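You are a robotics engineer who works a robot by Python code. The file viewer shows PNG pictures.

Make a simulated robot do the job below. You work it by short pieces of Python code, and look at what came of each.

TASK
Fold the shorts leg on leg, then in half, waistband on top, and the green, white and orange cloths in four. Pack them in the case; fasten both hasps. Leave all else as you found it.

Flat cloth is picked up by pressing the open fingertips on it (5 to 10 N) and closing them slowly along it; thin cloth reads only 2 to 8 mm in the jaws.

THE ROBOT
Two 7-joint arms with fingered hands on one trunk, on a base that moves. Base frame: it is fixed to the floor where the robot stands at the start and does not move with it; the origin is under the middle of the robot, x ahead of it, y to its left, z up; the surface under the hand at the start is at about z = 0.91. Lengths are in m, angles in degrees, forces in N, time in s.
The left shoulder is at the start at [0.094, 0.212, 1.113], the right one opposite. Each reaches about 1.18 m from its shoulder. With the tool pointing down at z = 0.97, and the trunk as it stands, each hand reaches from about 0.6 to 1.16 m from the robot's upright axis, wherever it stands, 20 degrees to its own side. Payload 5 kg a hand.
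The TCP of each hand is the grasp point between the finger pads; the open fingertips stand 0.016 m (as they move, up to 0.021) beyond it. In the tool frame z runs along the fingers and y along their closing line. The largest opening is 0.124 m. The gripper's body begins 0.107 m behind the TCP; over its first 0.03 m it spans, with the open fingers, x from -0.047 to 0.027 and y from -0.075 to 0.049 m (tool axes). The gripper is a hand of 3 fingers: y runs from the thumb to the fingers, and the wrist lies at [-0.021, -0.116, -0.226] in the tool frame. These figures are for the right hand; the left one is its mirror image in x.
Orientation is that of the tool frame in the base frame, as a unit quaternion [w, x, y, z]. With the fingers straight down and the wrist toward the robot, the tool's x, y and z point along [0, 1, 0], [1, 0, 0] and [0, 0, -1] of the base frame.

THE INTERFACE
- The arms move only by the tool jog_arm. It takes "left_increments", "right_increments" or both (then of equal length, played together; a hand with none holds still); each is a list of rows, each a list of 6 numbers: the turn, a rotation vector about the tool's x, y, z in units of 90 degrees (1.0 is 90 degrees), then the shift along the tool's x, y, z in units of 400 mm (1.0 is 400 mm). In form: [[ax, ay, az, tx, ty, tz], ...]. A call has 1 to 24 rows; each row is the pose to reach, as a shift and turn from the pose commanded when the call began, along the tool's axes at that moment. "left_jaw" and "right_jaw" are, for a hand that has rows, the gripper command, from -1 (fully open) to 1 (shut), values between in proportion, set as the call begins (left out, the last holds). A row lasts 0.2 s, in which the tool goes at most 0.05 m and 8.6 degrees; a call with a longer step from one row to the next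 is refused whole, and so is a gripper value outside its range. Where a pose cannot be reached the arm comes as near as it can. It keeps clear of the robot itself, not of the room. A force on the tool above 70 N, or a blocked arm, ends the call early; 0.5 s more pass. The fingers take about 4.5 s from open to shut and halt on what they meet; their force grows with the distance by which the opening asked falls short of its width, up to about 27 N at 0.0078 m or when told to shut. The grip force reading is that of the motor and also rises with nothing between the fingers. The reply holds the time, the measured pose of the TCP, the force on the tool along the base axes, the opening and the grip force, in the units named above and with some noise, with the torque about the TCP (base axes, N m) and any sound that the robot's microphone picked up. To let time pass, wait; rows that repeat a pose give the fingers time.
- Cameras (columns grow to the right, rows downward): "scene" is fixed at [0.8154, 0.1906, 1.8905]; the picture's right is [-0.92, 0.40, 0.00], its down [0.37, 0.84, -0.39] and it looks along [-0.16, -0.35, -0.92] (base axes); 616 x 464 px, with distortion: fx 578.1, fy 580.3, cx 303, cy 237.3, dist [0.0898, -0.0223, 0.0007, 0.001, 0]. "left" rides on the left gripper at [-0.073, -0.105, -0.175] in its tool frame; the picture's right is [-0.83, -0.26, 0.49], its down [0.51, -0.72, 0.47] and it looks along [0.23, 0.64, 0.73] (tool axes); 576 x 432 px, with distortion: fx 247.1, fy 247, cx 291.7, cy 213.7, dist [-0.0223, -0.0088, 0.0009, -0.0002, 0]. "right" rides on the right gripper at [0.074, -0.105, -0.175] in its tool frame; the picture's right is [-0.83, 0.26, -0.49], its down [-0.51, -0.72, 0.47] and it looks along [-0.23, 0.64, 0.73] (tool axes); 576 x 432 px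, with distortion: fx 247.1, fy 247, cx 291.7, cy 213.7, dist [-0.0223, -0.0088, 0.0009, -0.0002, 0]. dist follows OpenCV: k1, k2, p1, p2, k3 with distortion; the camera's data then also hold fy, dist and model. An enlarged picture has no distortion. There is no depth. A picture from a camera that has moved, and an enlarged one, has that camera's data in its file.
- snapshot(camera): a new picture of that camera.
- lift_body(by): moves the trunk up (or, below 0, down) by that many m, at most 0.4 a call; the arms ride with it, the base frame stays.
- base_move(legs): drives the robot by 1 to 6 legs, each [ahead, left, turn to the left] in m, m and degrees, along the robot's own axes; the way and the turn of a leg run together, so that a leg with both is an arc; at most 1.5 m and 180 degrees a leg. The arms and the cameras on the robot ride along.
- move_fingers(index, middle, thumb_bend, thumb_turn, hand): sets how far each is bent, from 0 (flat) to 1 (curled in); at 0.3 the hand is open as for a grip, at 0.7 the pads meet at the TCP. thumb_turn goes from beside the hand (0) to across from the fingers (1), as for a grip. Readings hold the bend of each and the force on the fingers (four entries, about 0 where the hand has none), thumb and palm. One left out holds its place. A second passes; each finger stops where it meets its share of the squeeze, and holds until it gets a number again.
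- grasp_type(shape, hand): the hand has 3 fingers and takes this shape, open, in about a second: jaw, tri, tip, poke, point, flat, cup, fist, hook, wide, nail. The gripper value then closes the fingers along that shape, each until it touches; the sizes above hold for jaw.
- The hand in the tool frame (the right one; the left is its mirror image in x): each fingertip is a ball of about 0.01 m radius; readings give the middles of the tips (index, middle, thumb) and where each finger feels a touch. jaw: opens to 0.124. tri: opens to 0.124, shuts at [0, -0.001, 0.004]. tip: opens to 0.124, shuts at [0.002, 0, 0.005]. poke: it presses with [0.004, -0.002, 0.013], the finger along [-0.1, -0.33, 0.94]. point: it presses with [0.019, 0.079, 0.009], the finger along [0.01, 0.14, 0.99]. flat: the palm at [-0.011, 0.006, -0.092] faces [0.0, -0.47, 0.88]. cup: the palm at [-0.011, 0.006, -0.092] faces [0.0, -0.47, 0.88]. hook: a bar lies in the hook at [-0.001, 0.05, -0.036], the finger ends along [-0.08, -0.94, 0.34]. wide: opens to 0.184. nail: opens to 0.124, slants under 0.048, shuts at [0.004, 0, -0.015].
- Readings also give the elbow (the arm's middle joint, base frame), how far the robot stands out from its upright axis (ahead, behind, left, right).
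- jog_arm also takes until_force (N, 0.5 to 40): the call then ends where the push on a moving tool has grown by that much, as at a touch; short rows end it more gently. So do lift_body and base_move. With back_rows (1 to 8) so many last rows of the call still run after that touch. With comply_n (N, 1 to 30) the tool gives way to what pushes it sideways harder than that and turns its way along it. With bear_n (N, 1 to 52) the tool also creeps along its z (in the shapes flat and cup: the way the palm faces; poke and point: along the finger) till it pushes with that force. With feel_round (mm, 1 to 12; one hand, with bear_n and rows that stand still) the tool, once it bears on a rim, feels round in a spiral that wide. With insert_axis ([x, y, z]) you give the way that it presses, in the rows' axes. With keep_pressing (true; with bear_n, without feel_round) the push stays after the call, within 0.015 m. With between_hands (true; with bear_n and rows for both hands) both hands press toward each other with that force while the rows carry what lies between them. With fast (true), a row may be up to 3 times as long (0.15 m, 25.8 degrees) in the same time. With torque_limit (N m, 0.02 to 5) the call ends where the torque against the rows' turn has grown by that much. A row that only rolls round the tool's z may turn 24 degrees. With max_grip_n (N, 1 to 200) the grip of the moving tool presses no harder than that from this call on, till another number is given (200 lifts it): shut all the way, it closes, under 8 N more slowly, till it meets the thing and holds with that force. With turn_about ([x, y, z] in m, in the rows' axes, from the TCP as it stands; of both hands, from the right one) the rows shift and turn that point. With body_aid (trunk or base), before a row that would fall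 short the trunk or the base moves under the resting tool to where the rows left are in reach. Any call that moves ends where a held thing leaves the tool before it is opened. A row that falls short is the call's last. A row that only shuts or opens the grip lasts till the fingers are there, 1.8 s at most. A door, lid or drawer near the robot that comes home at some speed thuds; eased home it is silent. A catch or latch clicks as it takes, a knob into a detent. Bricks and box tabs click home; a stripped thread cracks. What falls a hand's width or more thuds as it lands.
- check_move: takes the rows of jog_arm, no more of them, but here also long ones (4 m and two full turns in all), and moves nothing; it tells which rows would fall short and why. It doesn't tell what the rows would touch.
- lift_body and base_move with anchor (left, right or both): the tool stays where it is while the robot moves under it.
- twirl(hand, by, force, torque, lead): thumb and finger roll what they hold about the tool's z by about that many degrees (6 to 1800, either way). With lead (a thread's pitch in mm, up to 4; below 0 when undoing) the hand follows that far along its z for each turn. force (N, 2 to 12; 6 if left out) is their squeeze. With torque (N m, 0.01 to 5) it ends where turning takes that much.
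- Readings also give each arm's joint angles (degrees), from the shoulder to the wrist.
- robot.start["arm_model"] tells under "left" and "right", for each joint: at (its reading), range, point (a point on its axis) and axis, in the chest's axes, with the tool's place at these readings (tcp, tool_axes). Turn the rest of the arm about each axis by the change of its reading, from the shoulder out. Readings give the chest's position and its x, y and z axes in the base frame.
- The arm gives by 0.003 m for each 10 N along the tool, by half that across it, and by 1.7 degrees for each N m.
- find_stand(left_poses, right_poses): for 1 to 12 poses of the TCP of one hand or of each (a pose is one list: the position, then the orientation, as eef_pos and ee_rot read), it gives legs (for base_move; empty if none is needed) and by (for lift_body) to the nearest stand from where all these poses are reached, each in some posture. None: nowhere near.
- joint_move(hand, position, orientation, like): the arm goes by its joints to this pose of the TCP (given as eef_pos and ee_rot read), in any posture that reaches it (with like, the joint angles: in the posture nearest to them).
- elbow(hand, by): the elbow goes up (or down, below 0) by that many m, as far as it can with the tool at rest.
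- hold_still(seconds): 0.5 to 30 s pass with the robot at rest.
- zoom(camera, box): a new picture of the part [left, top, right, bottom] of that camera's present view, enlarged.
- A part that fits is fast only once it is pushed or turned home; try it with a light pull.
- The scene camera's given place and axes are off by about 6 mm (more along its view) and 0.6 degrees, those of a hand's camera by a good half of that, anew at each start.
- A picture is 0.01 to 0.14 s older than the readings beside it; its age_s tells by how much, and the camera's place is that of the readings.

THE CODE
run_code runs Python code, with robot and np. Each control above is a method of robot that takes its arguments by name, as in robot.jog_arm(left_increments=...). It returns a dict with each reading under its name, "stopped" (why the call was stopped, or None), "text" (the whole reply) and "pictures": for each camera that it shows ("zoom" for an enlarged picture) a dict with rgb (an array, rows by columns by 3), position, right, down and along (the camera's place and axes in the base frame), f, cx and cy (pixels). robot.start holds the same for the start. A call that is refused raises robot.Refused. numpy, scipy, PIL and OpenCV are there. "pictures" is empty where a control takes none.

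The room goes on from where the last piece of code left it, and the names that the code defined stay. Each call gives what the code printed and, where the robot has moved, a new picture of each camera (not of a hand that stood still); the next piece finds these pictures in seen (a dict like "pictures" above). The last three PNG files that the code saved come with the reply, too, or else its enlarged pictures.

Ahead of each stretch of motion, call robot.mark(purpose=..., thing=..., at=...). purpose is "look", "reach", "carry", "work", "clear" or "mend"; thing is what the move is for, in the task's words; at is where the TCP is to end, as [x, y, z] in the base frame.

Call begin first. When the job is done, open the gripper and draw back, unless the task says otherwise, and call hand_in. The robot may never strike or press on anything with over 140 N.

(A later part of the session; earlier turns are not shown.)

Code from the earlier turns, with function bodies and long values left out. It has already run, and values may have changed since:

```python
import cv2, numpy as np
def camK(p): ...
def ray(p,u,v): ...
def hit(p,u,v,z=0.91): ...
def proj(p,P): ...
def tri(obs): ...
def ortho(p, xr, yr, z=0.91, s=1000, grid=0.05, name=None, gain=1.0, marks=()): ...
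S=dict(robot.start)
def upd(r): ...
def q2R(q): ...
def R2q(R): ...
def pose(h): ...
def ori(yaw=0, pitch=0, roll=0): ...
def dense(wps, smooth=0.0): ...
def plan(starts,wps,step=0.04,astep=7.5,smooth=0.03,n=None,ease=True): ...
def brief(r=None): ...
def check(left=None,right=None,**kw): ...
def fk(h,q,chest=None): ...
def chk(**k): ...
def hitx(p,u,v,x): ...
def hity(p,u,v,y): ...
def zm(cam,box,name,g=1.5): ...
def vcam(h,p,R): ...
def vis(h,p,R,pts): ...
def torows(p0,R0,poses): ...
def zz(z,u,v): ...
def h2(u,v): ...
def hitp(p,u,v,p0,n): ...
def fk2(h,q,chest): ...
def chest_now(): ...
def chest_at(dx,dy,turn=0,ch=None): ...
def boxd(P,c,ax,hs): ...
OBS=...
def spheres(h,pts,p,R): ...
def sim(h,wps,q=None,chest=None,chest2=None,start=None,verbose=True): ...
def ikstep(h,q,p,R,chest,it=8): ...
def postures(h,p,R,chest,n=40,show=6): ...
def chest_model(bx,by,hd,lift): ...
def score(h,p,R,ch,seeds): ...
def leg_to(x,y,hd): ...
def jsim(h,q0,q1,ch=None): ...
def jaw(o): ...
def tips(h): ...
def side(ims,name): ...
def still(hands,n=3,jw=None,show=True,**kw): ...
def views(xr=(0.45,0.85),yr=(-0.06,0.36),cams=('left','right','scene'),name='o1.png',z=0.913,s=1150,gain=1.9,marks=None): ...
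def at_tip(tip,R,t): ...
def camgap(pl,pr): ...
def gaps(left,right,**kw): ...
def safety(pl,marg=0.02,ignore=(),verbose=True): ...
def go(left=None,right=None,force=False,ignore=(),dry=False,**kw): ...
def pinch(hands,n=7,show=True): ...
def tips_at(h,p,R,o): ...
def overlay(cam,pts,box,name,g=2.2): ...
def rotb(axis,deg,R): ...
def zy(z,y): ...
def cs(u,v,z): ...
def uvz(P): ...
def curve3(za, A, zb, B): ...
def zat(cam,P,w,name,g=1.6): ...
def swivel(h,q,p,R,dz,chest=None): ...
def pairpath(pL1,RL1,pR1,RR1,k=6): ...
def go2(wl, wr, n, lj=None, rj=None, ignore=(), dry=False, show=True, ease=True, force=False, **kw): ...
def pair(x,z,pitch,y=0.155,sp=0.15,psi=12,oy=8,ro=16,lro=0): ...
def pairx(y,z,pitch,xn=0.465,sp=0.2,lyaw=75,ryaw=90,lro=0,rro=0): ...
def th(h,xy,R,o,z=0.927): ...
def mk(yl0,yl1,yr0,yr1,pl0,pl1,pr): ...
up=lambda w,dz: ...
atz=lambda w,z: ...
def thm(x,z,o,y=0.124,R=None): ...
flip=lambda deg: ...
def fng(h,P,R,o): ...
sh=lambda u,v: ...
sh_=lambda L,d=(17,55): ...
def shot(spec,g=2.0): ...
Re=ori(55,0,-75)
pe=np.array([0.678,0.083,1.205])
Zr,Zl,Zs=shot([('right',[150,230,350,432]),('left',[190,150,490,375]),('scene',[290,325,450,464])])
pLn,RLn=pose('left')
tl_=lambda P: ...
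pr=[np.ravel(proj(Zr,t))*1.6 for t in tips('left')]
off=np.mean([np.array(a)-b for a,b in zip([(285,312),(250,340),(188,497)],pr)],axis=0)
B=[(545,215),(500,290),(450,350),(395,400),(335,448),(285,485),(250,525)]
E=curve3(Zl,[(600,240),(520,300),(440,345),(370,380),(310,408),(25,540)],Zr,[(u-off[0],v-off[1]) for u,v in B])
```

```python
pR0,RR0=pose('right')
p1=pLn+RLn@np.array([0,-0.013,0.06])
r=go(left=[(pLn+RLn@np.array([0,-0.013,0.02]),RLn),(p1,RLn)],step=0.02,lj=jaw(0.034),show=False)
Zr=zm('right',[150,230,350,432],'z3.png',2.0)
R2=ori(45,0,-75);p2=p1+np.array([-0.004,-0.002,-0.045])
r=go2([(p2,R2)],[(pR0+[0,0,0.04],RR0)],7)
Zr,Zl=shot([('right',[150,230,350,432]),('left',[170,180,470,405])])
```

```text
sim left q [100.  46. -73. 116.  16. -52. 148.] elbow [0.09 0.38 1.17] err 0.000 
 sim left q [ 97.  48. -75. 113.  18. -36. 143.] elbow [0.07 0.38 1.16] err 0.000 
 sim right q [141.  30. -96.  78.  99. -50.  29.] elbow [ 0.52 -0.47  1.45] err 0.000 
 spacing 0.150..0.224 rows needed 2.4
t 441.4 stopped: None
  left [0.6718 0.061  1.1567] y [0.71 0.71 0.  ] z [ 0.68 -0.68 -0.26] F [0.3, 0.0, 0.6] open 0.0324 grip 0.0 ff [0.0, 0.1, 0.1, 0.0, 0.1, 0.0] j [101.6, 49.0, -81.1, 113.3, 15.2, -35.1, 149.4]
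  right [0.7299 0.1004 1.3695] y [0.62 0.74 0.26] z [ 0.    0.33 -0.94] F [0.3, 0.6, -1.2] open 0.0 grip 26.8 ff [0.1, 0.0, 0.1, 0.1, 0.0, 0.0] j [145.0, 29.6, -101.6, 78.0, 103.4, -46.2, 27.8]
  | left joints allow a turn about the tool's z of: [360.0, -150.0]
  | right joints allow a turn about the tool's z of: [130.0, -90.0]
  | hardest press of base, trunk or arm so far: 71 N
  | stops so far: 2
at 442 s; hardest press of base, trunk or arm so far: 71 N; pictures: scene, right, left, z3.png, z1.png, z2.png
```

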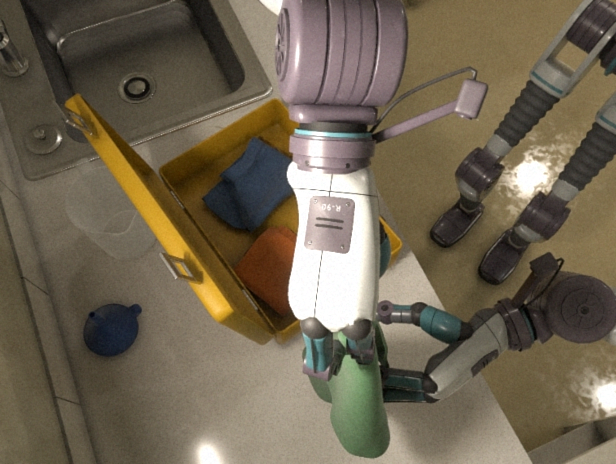

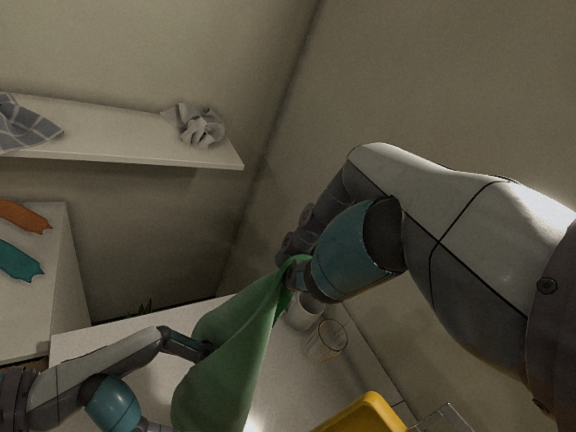

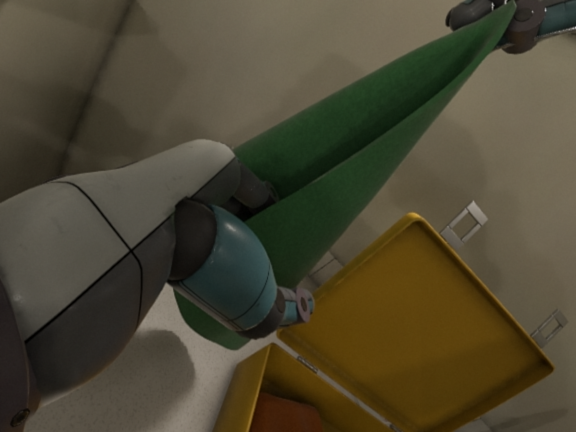

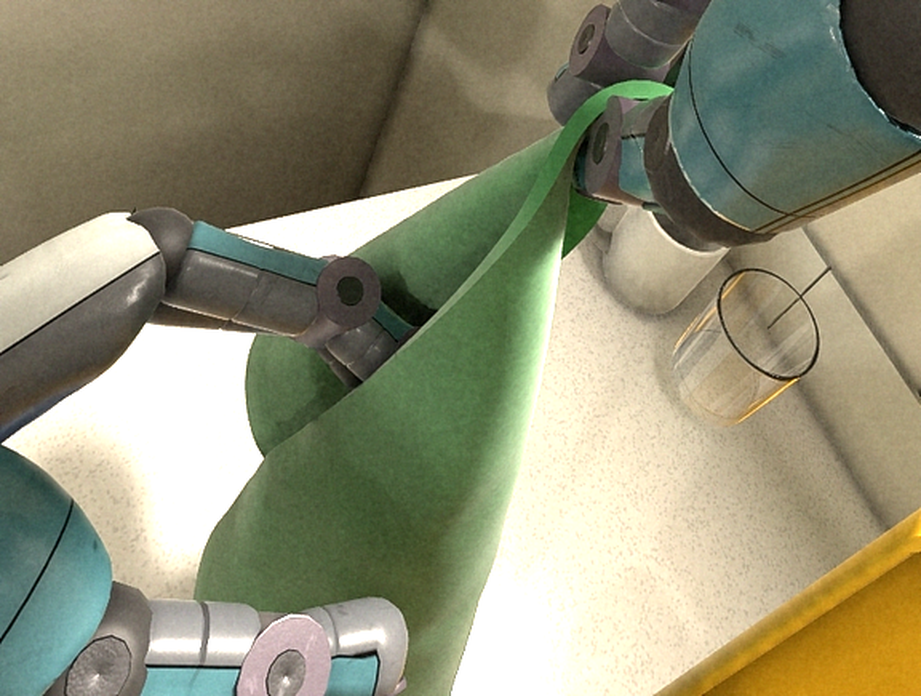

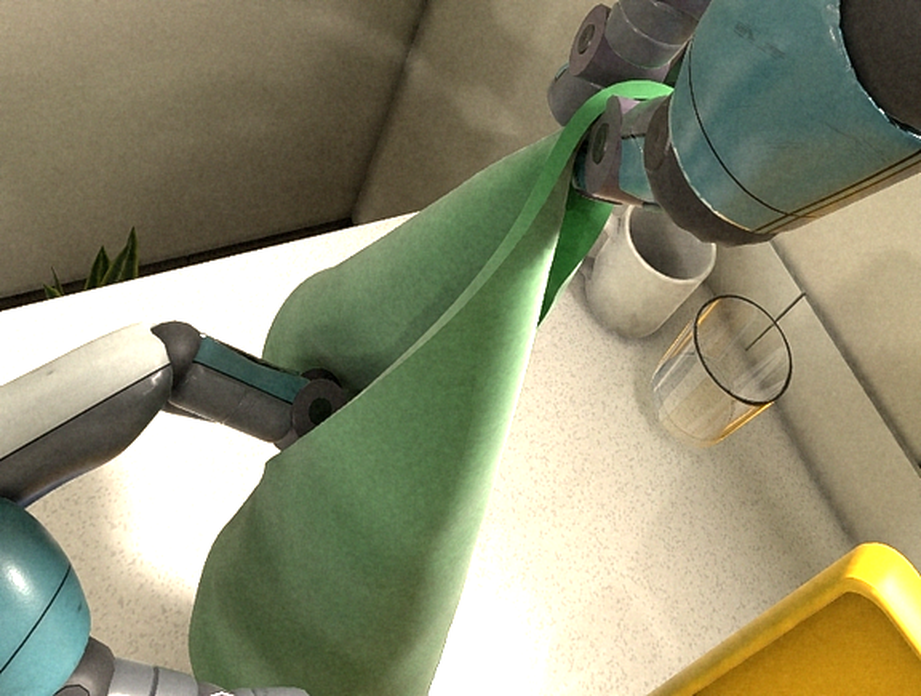

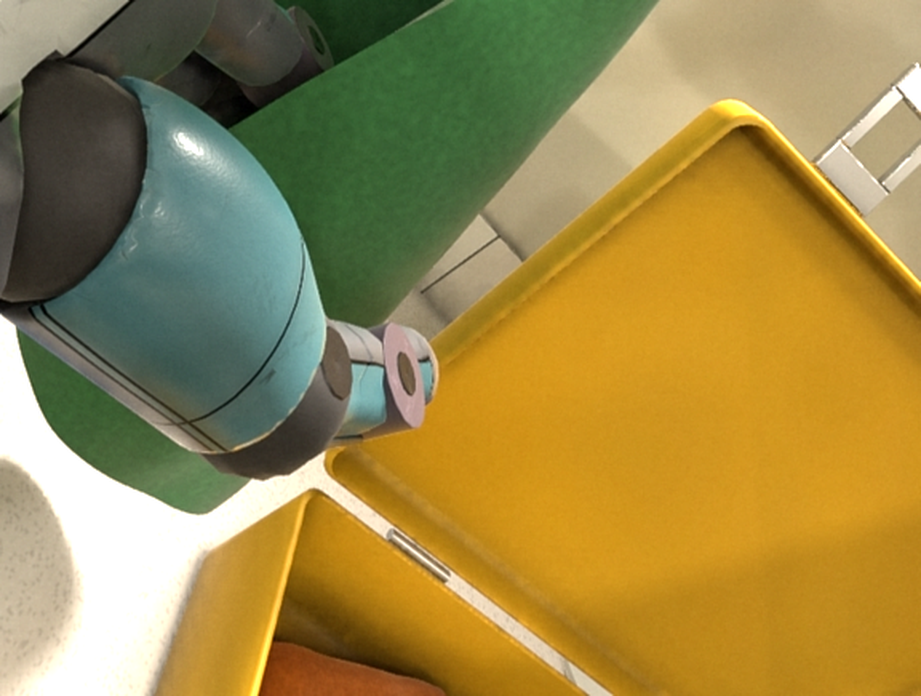

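```python
R3=ori(28,-4,-75);pLn=pose('left')[0];p3=np.array([0.664,0.066,1.128])
r=go2([(p3,R3)],[(pR0+[0,0,0.08],RR0)],7)
Zr,Zl,Zs=shot([('right',[150,290,300,432]),('left',[150,160,400,400]),('scene',[310,280,450,420])])
```

```text
sim left q [114.  50. -99. 104.  43.  -7. 129.] elbow [0.06 0.4  1.25] err 0.000 
 sim right q [143.  29. -94.  74. 101. -53.  26.] elbow [ 0.51 -0.46  1.46] err 0.000 
 spacing 0.230..0.291 rows needed 3.3
t 444.8 stopped: None
  left [0.6644 0.0658 1.1283] y [ 0.88  0.46 -0.07] z [ 0.43 -0.87 -0.25] F [0.4, 0.4, 0.7] open 0.0324 grip 0.0 ff [0.1, 0.0, 0.1, 0.0, 0.0, 0.0] j [116.2, 50.1, -101.5, 103.8, 37.0, -5.8, 136.3]
  right [0.7297 0.099  1.4097] y [0.62 0.74 0.26] z [ 0.    0.33 -0.94] F [-0.2, 0.7, -1.4] open 0.0 grip 27.0 ff [0.1, 0.1, 0.0, 0.0, 0.0, 0.1] j [146.6, 28.3, -100.1, 74.5, 106.1, -49.4, 25.4]
  | left joints allow a turn about the tool's z of: [360.0, -30.0]
  | right joints allow a turn about the tool's z of: [120.0, -80.0]
  | hardest press of base, trunk or arm so far: 71 N
  | stops so far: 2
at 445 s; hardest press of base, trunk or arm so far: 71 N; pictures: scene, right, left, z1.png, z2.png, z3.png
```

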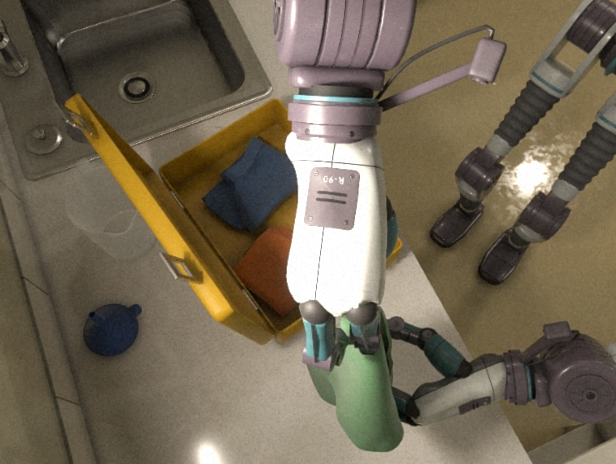

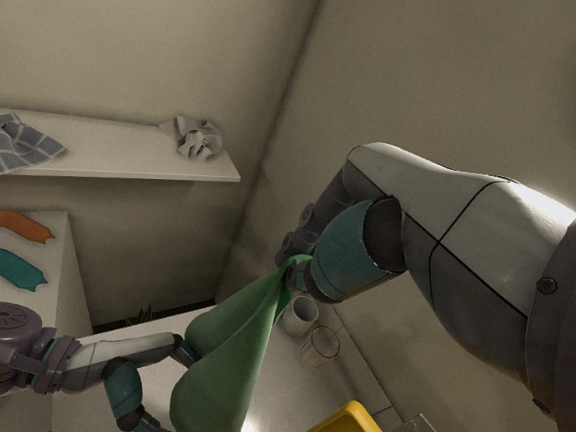

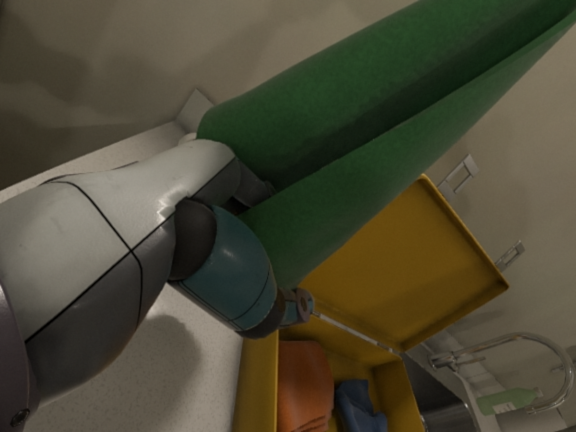

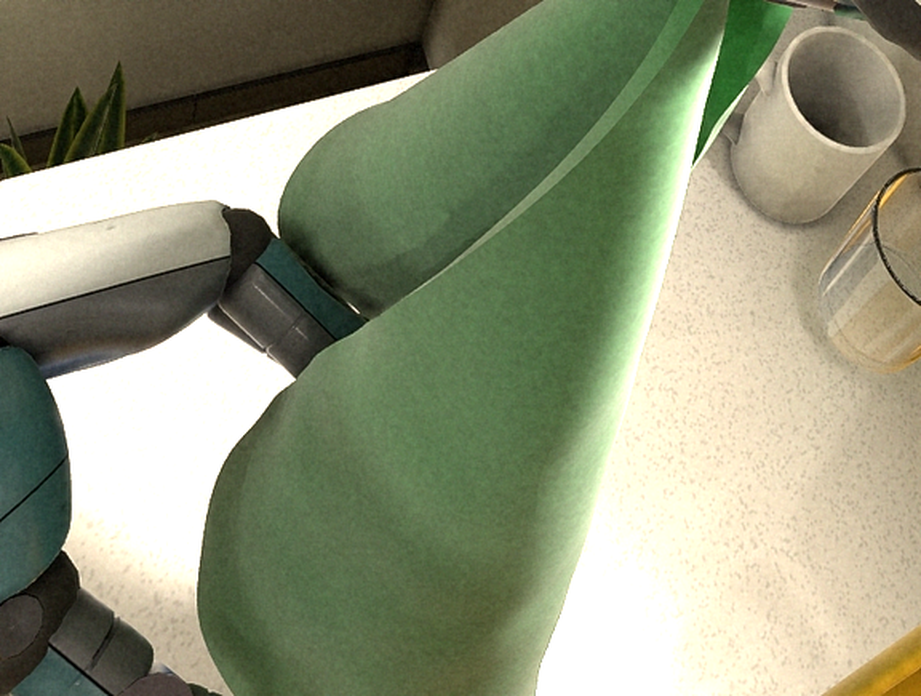

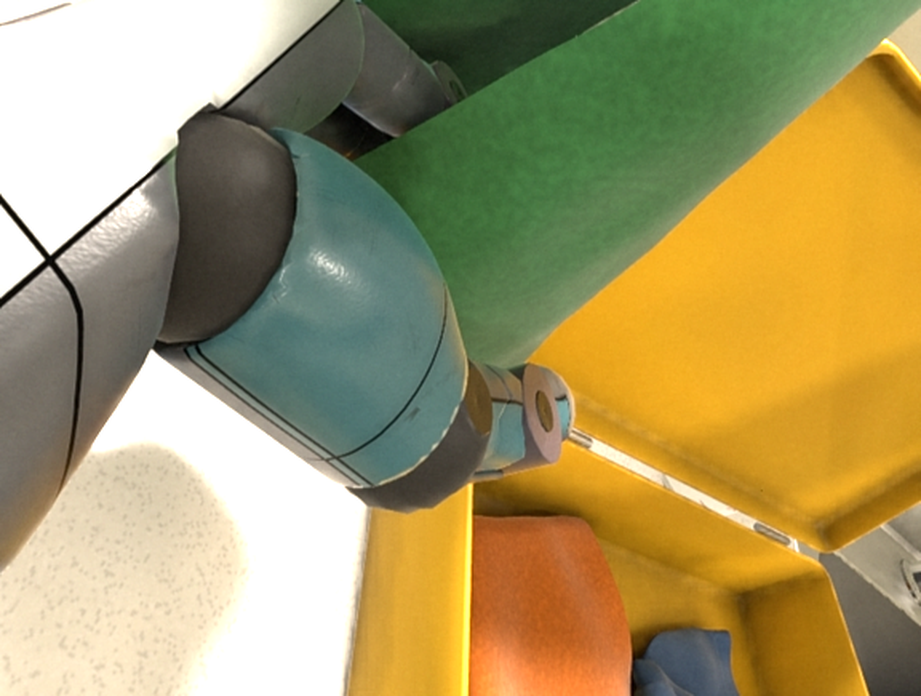

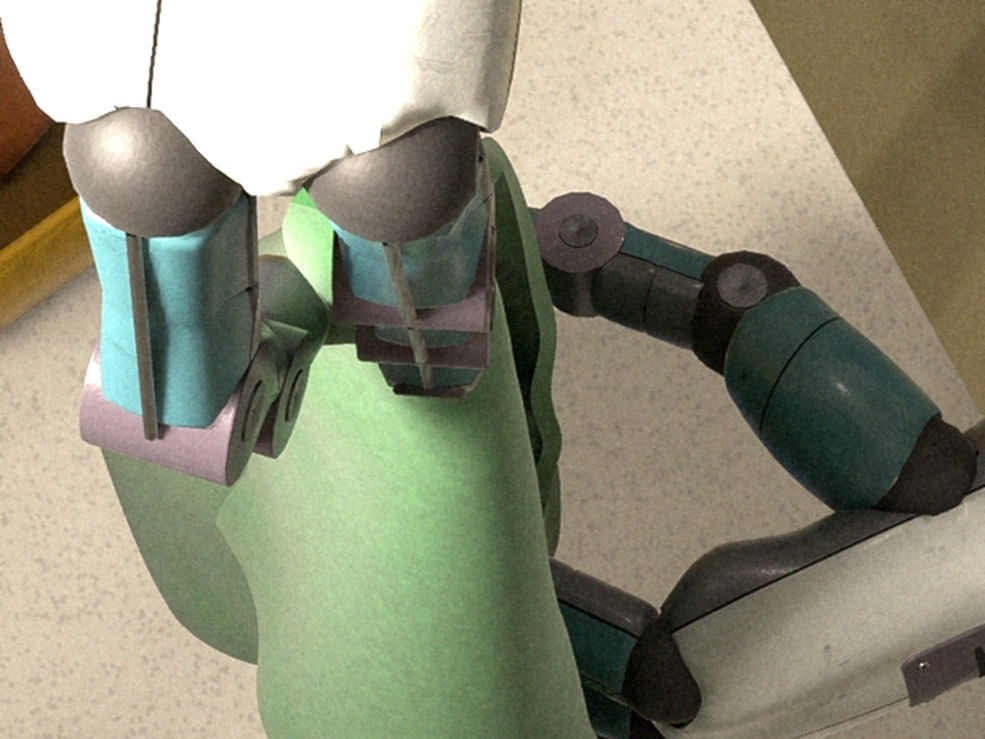

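```python
R3=ori(22,-8,-75);p4=np.array([0.667,0.10,1.116])
r=go(left=[(p4,R3)],n=5)
Zr,Zl,Zs=shot([('right',[130,290,280,432]),('left',[190,170,370,340]),('scene',[330,310,450,430])],2.3)
```

```text
sim left q [ 132.   45. -125.   96.   44.   12.  140.] elbow [0.09 0.38 1.34] err 0.000 
t 447.0 stopped: None
  left [0.6662 0.1005 1.1163] y [ 0.92  0.37 -0.14] z [ 0.33 -0.91 -0.26] F [0.7, -0.3, 0.5] open 0.0324 grip 0.0 ff [0.1, 0.0, 0.0, 0.0, 0.0, 0.1] j [131.6, 45.7, -124.3, 96.4, 41.2, 11.6, 142.1]
  right [0.7295 0.0992 1.4097] y [0.62 0.74 0.26] z [ 0.    0.33 -0.94] F [-0.3, 1.1, -1.1] open 0.0 grip 27.1 ff [0.0, 0.0, 0.1, 0.1, 0.1, 0.1] j [146.6, 28.3, -100.1, 74.5, 106.1, -49.4, 25.5]
  | left joints allow a turn about the tool's z of: [360.0, -20.0]
  | hardest press of base, trunk or arm so far: 71 N
  | stops so far: 2
at 447 s; hardest press of base, trunk or arm so far: 71 N; pictures: scene, left, z1.png, z2.png, z3.png
```

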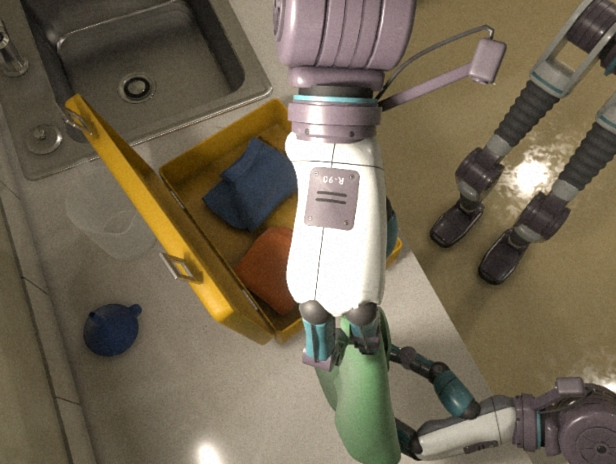

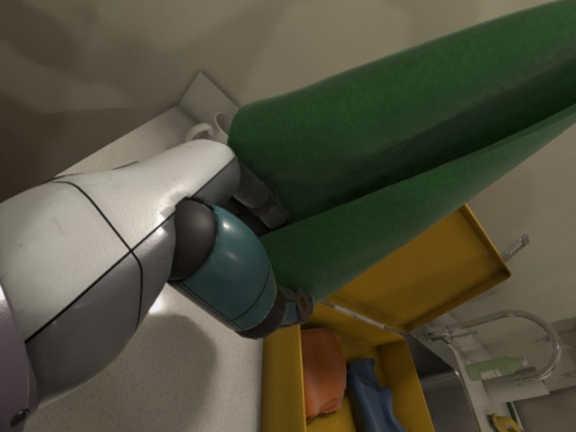

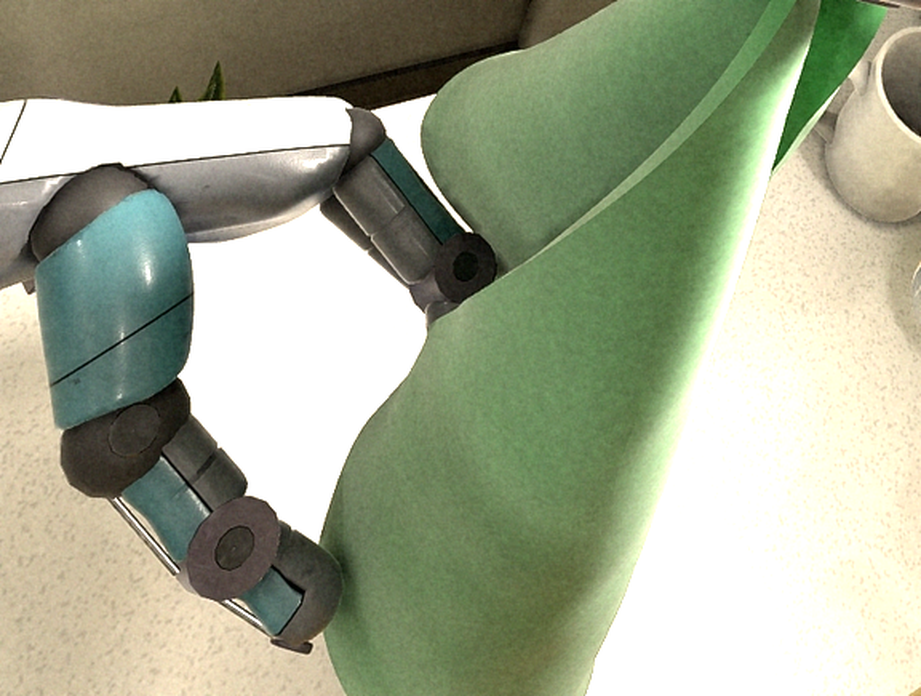

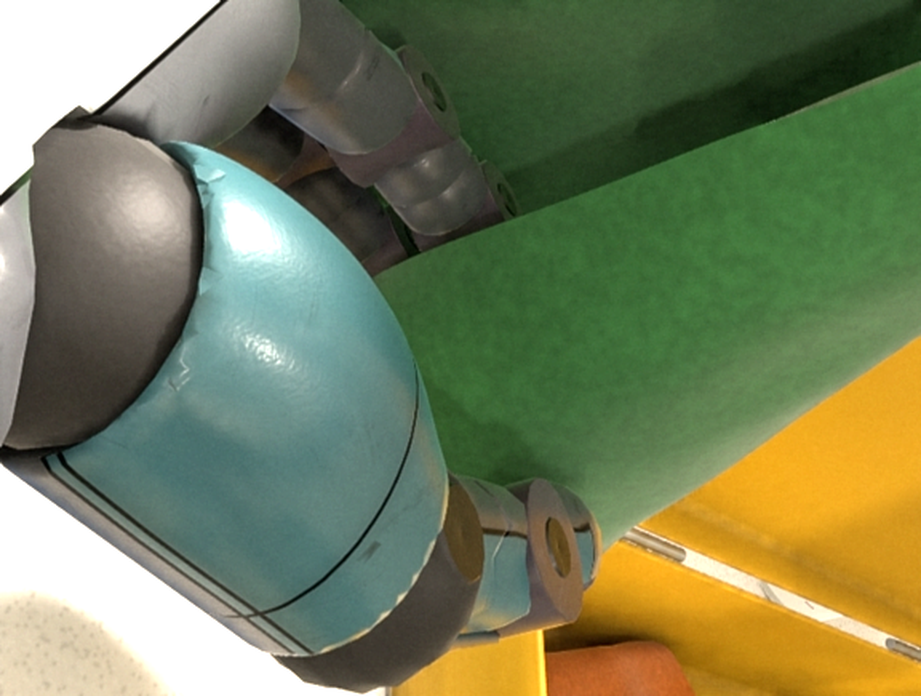

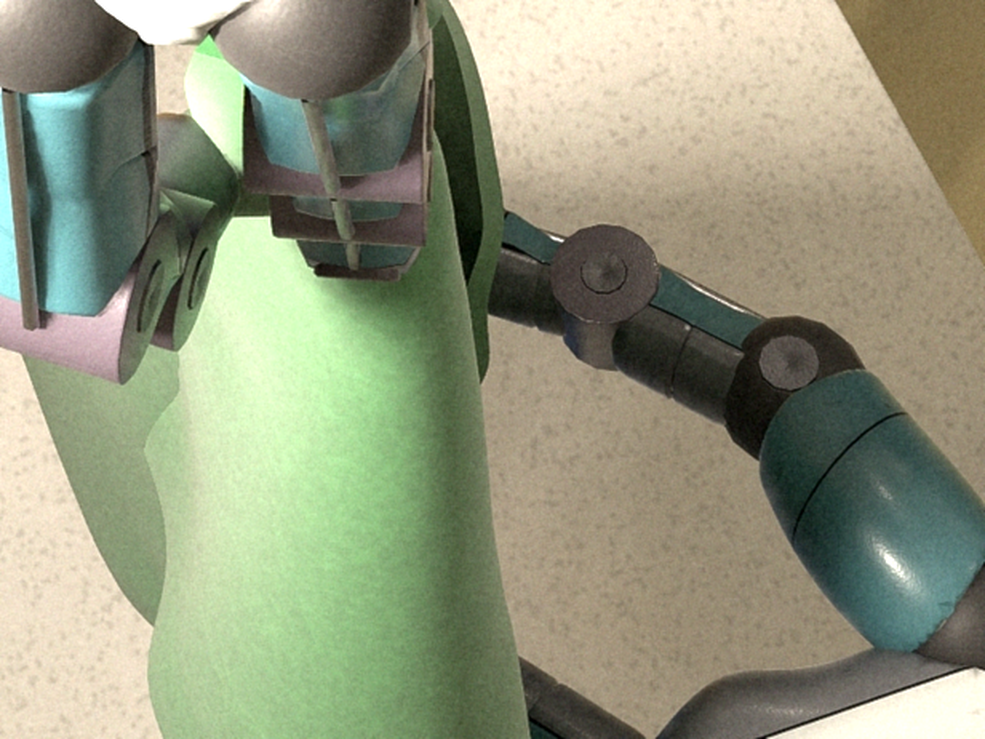

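```python
pRn,RRn=pose('right')
r=go(right=[(pRn+[0,0,0.017],RRn)],n=3,show=False)
Zr,Zl=shot([('right',[130,290,280,432]),('left',[190,170,370,340])],2.3)
```

```text
sim right q [146.  28. -97.  73. 105. -52.  25.] elbow [ 0.5  -0.46  1.48] err 0.000
at 449 s; hardest press of base, trunk or arm so far: 71 N; pictures: scene, right, z1.png, z2.png
```

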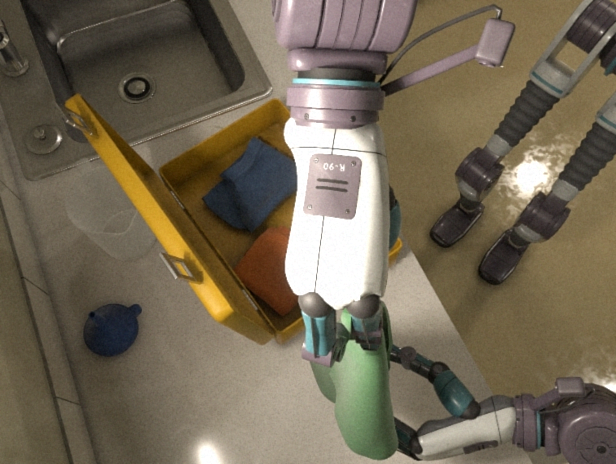

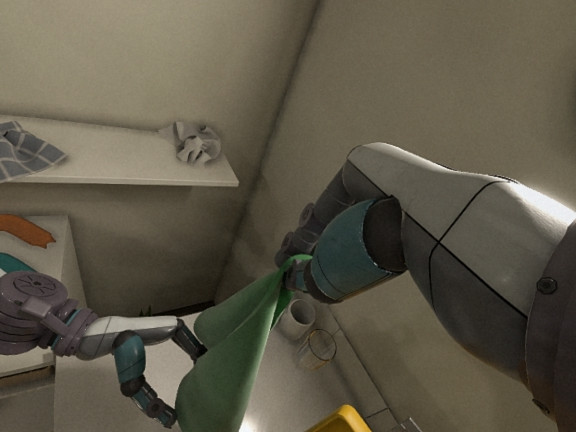

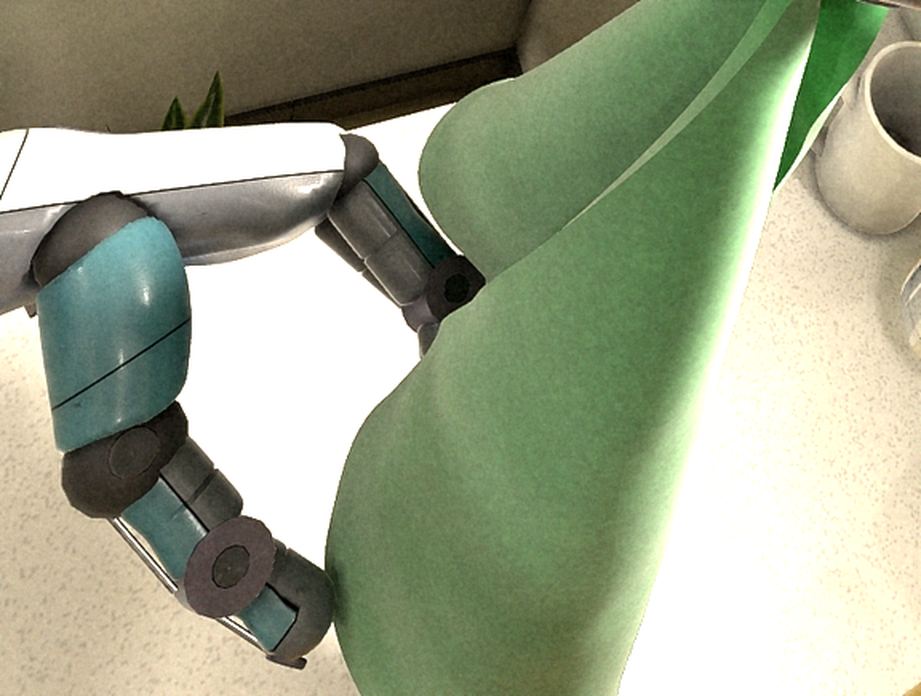

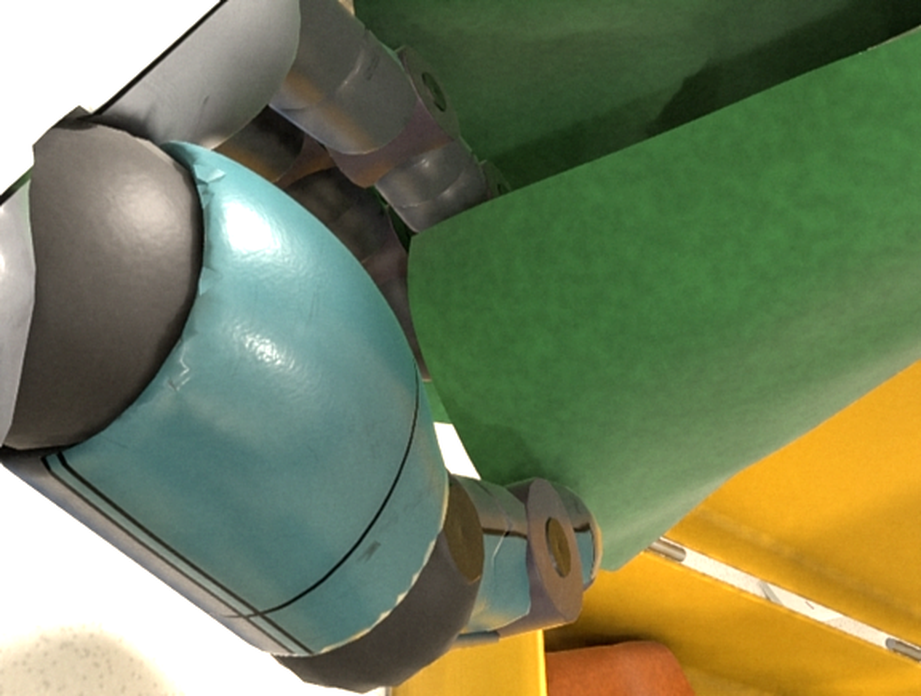

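```python
import inspect,time
print(pose('left')[0],pose('right')[0],tips('left'),tips('right'))
zat('left',pose('left')[0],200,'z1.png',1.8)
zat('scene',pose('left')[0],200,'z2.png',1.4)
zat('right',pose('left')[0],240,'z3.png',1.8)
```

```text
[0.6662 0.1002 1.1163] [0.7301 0.0989 1.4274] [array([0.6938, 0.1041, 1.1201]), array([0.6893, 0.1089, 1.097 ]), array([0.6419, 0.087 , 1.1183])] [array([0.7253, 0.109 , 1.4252]), array([0.7462, 0.0955, 1.4207]), array([0.7272, 0.0914, 1.4203])]
at 449 s; hardest press of base, trunk or arm so far: 71 N; pictures: z1.png, z2.png, z3.png
```

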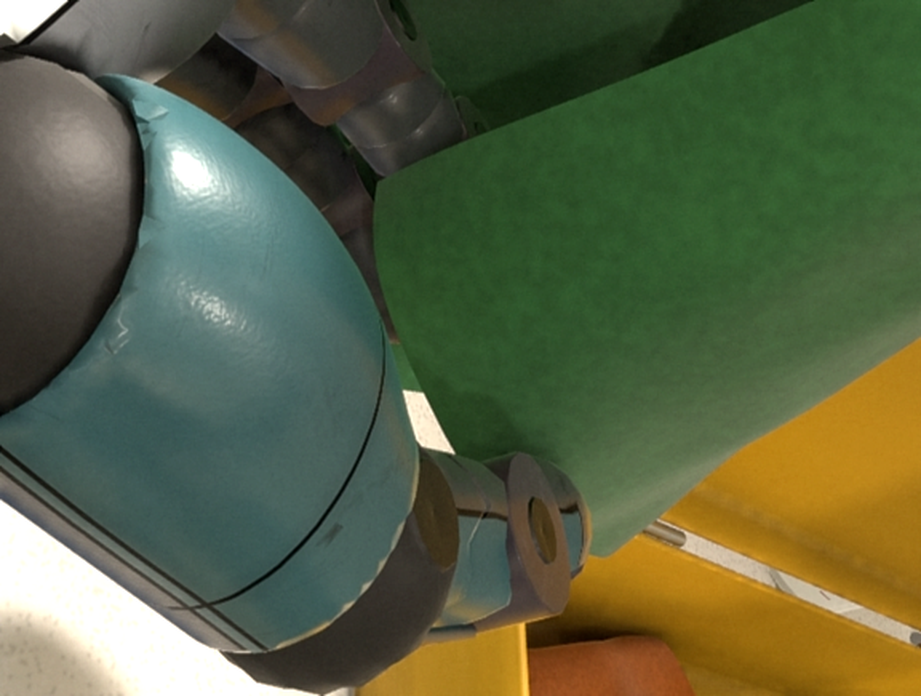

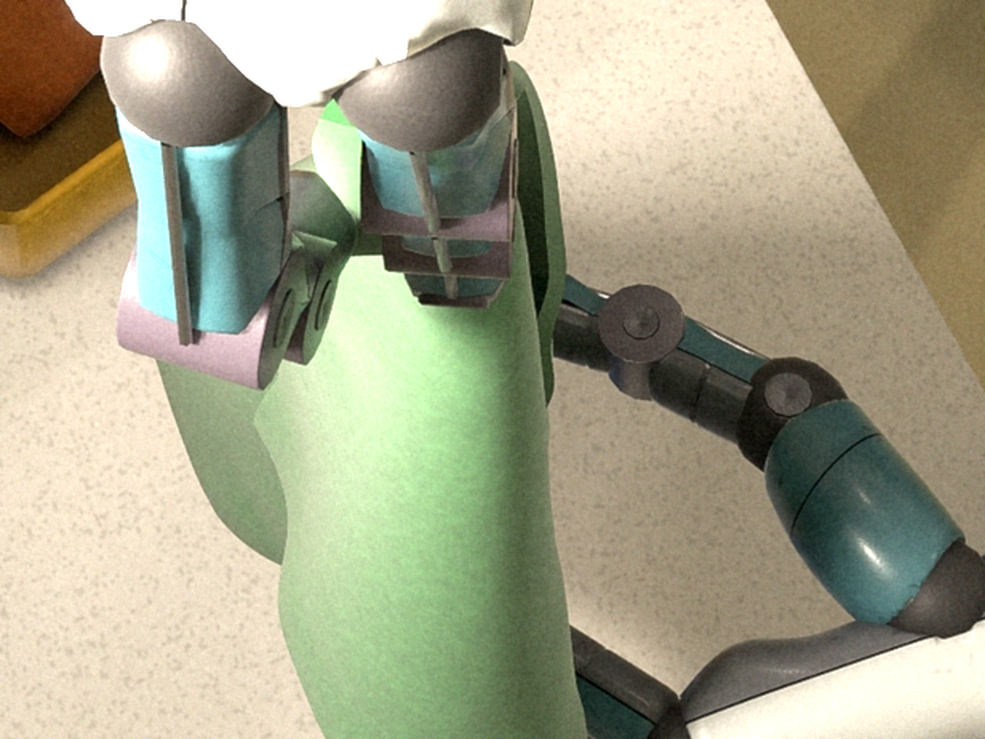

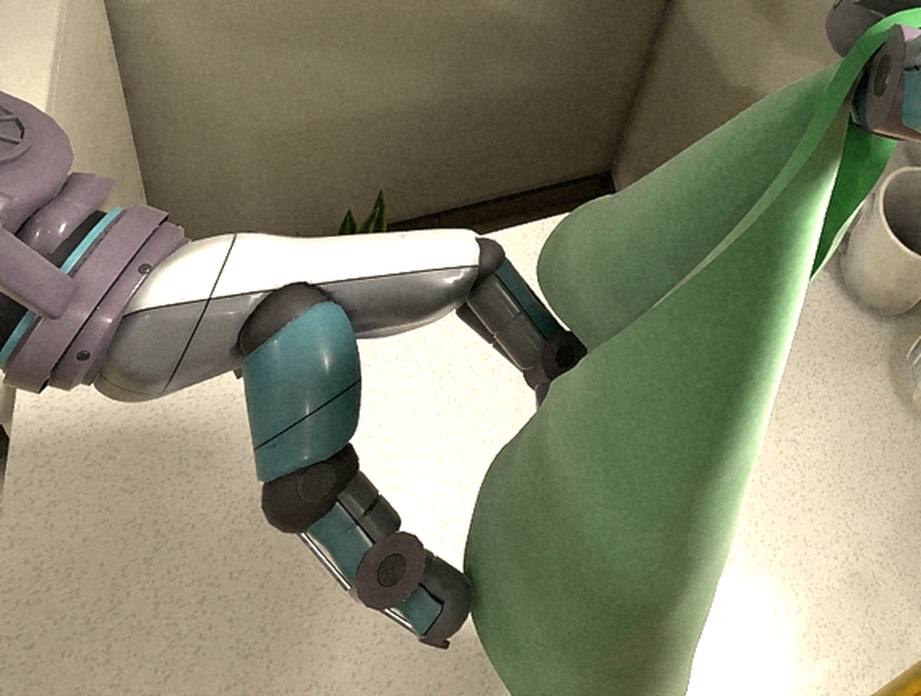

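```python
pL,RL=pose('left');pR,RR=pose('right')
robot.mark(purpose='reach',thing='green cloth',at=list(np.round(pL+RL[:,1]*0.006+[0,0,0.004],3)))
go(left=[(pL+[0,0,0.004],RL)],right=[(pR+[-0.002,0,-0.009],RR)],n=2,force=True)
pL,RL=pose('left')
go(left=[(pL+RL[:,1]*0.008,RL)],lj=1,n=6,ease=False,force=True)
r=still(['left'],n=1)
zat('left',pose('left')[0],200,'z1.png',1.8)
zat('right',pose('left')[0],240,'z3.png',1.8)
```

```text
sim left q [ 132.   46. -125.   97.   42.   12.  142.] elbow [0.09 0.38 1.34] err 0.000 
 sim right q [146.  28. -98.  74. 105. -51.  26.] elbow [ 0.5  -0.46  1.48] err 0.000 
t 449.4 stopped: None
  left [0.667  0.1001 1.1203] y [ 0.92  0.37 -0.14] z [ 0.33 -0.91 -0.26] F [0.5, 0.0, 0.5] open 0.0324 grip 0.0 ff [0.0, 0.0, 0.1, 0.0, 0.0, 0.0] j [132.2, 45.6, -124.7, 96.4, 41.2, 11.6, 142.5]
  right [0.7284 0.0988 1.4184] y [0.62 0.74 0.26] z [ 0.    0.33 -0.94] F [0.0, 0.8, -0.5] open 0.0 grip 26.6 ff [0.0, 0.1, 0.0, 0.0, 0.0, 0.0] j [146.6, 28.1, -99.1, 73.9, 105.9, -50.4, 25.4]
  | left joints allow a turn about the tool's z of: [360.0, -20.0]
  | right joints allow a turn about the tool's z of: [120.0, -80.0]
  | hardest press of base, trunk or arm so far: 71 N
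  | stops so far: 2
 sim left q [ 133.   45. -126.   95.   43.   13.  142.] elbow [0.1  0.38 1.35] err 0.000 
t 451.1 stopped: None
  left [0.6742 0.1027 1.1186] y [ 0.92  0.37 -0.14] z [ 0.33 -0.91 -0.26] F [0.5, 0.0, 0.6] open 0.0 grip 24.3 ff [0.0, 0.0, 0.1, 0.1, 0.1, 0.0] j [132.1, 44.7, -125.0, 95.0, 41.2, 12.4, 142.9]
  right [0.7284 0.099  1.4181] y [0.62 0.74 0.26] z [ 0.    0.33 -0.94] F [-0.1, 0.8, -0.7] open 0.0 grip 27.3 ff [0.0, 0.0, 0.0, 0.0, 0.1, 0.1] j [146.6, 28.1, -99.1, 73.9, 105.9, -50.4, 25.3]
  | left joints allow a turn about the tool's z of: [360.0, -20.0]
  | hardest press of base, trunk or arm so far: 71 N
  | stops so far: 2
t 451.4 stopped: None
  left [0.6741 0.1028 1.1187] y [ 0.92  0.37 -0.14] z [ 0.33 -0.91 -0.26] F [0.5, 0.0, 0.6] open 0.0 grip 26.3 ff [0.0, 0.1, 0.0, 0.0, 0.0, 0.0] j [132.1, 44.7, -125.0, 95.0, 41.2, 12.3, 142.9]
  right [0.7283 0.0991 1.4181] y [0.62 0.74 0.26] z [ 0.    0.33 -0.94] F [-0.1, 0.9, -0.9] open 0.0 grip 27.2 ff [0.0, 0.1, 0.0, 0.0, 0.0, 0.0] j [146.6, 28.1, -99.1, 73.9, 105.9, -50.4, 25.3]
  | left joints allow a turn about the tool's z of: [360.0, -20.0]
  | hardest press of base, trunk or arm so far: 71 N
  | stops so far: 2
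at 452 s; hardest press of base, trunk or arm so far: 71 N; pictures: scene, right, left, z1.png, z3.png
```

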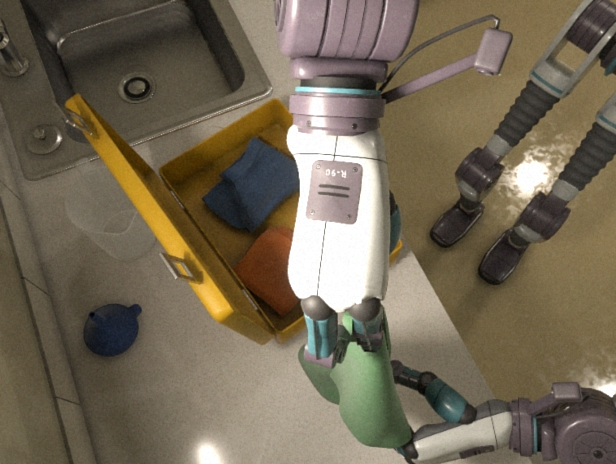

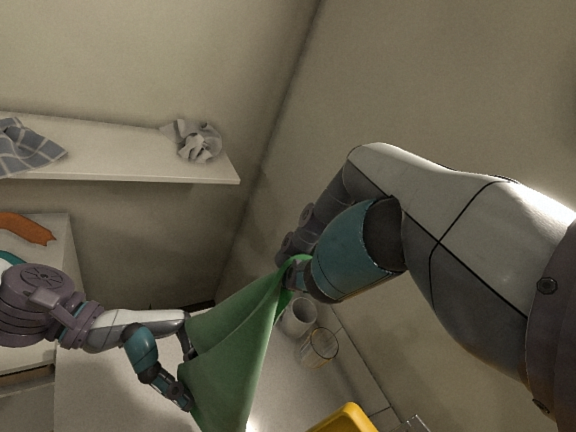

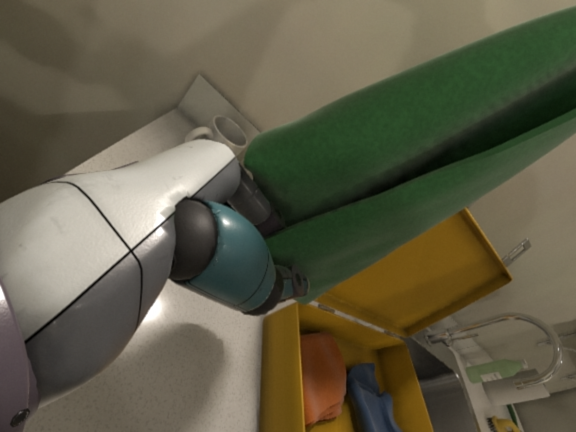

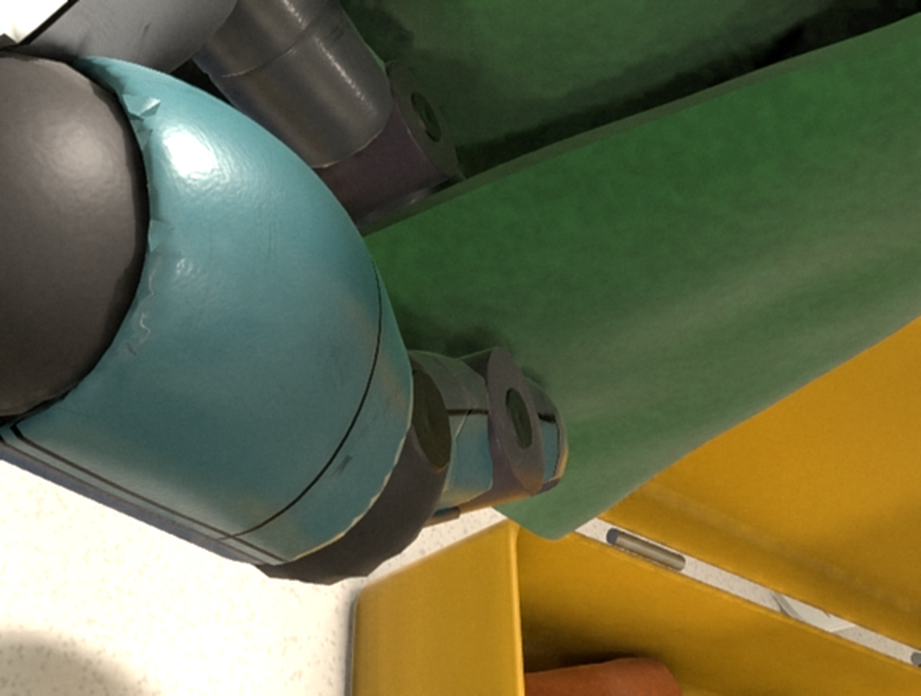

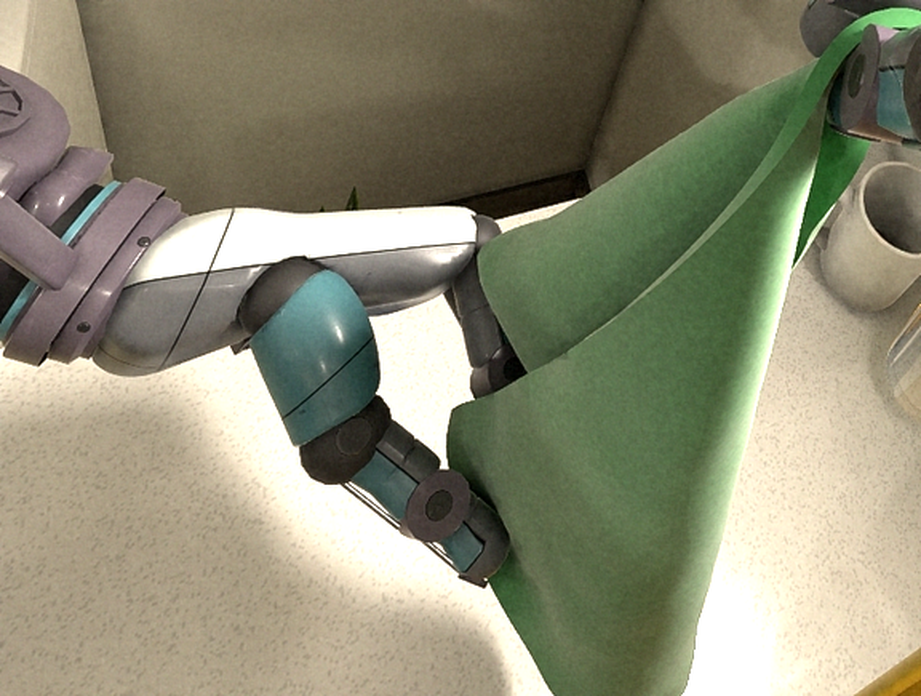

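```python
print(OBS)
for lyaw,ryaw in [(70,70),(75,80),(60,65)]:
    print('---',lyaw,ryaw)
    (a,Ra),(b,Rb)=pairx(0.28,1.27,15,0.465,0.30,lyaw,ryaw)
    wl,wr=pairpath(a,Ra,b,Rb)
    for y,z,p in [(0.29,1.2,26),(0.15,1.07,26),(0.2,1.0,5),(0.27,0.945,-15)]:
        (a,Ra),(b,Rb)=pairx(y,z,p,0.465,0.30,lyaw,ryaw);wl.append((a,Ra));wr.append((b,Rb))
    print(go2(wl,wr,40,dry=True))
```

```text
{'shelf': (array([0.02, 0.67, 1.2 ]), array([[1., 0., 0.],
       [0., 1., 0.],
       [0., 0., 1.]]), array([0.495, 0.14 , 0.05 ])), 'lowunit': (array([0.165, 0.56 , 0.43 ]), array([[1., 0., 0.],
       [0., 1., 0.],
       [0., 0., 1.]]), array([0.305, 0.24 , 0.43 ])), 'counter': (array([ 0.79 , -0.7  ,  0.455]), array([[1., 0., 0.],
       [0., 1., 0.],
       [0., 0., 1.]]), array([0.31 , 1.04 , 0.455])), 'lwall': (array([0. , 1.3, 1. ]), array([[1., 0., 0.],
       [0., 1., 0.],
       [0., 0., 1.]]), array([3.   , 0.495, 2.   ])), 'case': (array([ 0.6787, -0.227 ,  0.949 ]), array([[ 0.9782, -0.2079,  0.    ],
       [ 0.2079,  0.9782,  0.    ],
       [ 0.    ,  0.    ,  1.    ]]), array([0.13 , 0.186, 0.039])), 'lid': (array([ 0.8465, -0.191 ,  1.1131]), array([[ 0.9618, -0.2079,  0.1783],
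       [ 0.2044,  0.9782,  0.0379],
       [-0.1822,  0.    ,  0.9833]]), array([0.016, 0.186, 0.132])), 'board': (array([0.7  , 0.675, 1.174]), array([[1., 0., 0.],
       [0., 1., 0.],
       [0., 0., 1.]]), array([0.2  , 0.13 , 0.009]))}
--- 70 70
 sim left q [ 128.   53. -114.  108.   71.  -79.  104.] elbow [0.04 0.4  1.31] err 0.001 
 sim right q [111. -12. -89.  14.  96. -64. -22.] elbow [ 0.44 -0.13  1.22] err 0.036 
 spacing 0.299..0.303 rows needed 25.2
False
--- 75 80
 sim left q [ 130.   52. -117.  108.   72.  -79.  110.] elbow [0.04 0.4  1.32] err 0.000 
 sim right q [110. -11. -85.  15.  96. -65. -33.] elbow [ 0.44 -0.14  1.22] err 0.046 {('lid', 'wrist'): -0.01}
 spacing 0.299..0.303 rows needed 25.6
False
--- 60 65
 sim left q [ 124.   55. -110.  109.   68.  -77.   94.] elbow [0.02 0.41 1.29] err 0.036 
 sim right q [111. -18. -90.   3.  97. -63. -22.] elbow [ 0.4  -0.09  1.22] err 0.031 
 spacing 0.299..0.303 rows needed 24.6
False
at 452 s; hardest press of base, trunk or arm so far: 71 N; pictures: none, as the robot has not moved
```

```python
def chest_for(x,y,hd):
    bx,by,bh=S['robot x, y, heading'];return chest_at(x-bx,y-by,hd-bh)
def trial(x,y,hd,lyaw=72,ryaw=72,yf=0.26,verbose=False):
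    c2=chest_for(x,y,hd);out=[]
    seq=[(yf+0.01,1.27,15),(yf+0.02,1.2,26),(yf-0.13,1.07,26),(yf-0.07,1.0,5),(yf,0.945,-12)]
    for i,h in enumerate(('left','right')):
        W=[pairx(yy,z,p,0.465,0.30,lyaw,ryaw)[i] for yy,z,p in seq]
        q,b1,e1=sim(h,W[:1],verbose=verbose,chest2=c2)
        q,b2,e2=sim(h,W[1:],q=q,chest=c2,verbose=verbose)
        cl={k:min(b1[k],b2[k]) for k in OBS if k not in('counter',)}
        k=min(cl,key=lambda k:cl[k]);out.append('%s err %.3f %s %s q4 %.0f'%(h,max(e1,e2),k,cl[k],q[3]))
    print((x,y,hd),' | '.join(out))
for st in [(-0.07,-0.273,24),(-0.07,-0.273,38),(-0.02,-0.273,24),(-0.02,-0.273,34),(0.02,-0.273,30),(0.03,-0.25,36),(0.0,-0.25,30)]:
    trial(*st)
```

```text
(-0.07, -0.273, 24) left err 0.000 shelf (0.072, 'elbow') q4 110 | right err 0.017 lid (0.013, 'wrist') q4 7
(-0.07, -0.273, 38) left err 0.001 shelf (0.098, 'elbow') q4 101 | right err 0.000 lid (0.013, 'wrist') q4 42
(-0.02, -0.273, 24) left err 0.000 shelf (0.064, 'elbow') q4 117 | right err 0.000 lid (0.013, 'wrist') q4 34
(-0.02, -0.273, 34) left err 0.000 shelf (0.082, 'elbow') q4 111 | right err 0.000 lid (0.013, 'wrist') q4 51
(0.02, -0.273, 30) left err 0.000 shelf (0.07, 'elbow') q4 119 | right err 0.000 lid (0.005, 'fore1') q4 55
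(0.03, -0.25, 36) left err 0.000 shelf (0.07, 'elbow') q4 119 | right err 0.000 lid (-0.012, 'fore1') q4 68
(0.0, -0.25, 30) left err 0.000 shelf (0.062, 'elbow') q4 118 | right err 0.000 lid (0.01, 'fore1') q4 55
at 452 s; hardest press of base, trunk or arm so far: 71 N; pictures: none, as the robot has not moved
```

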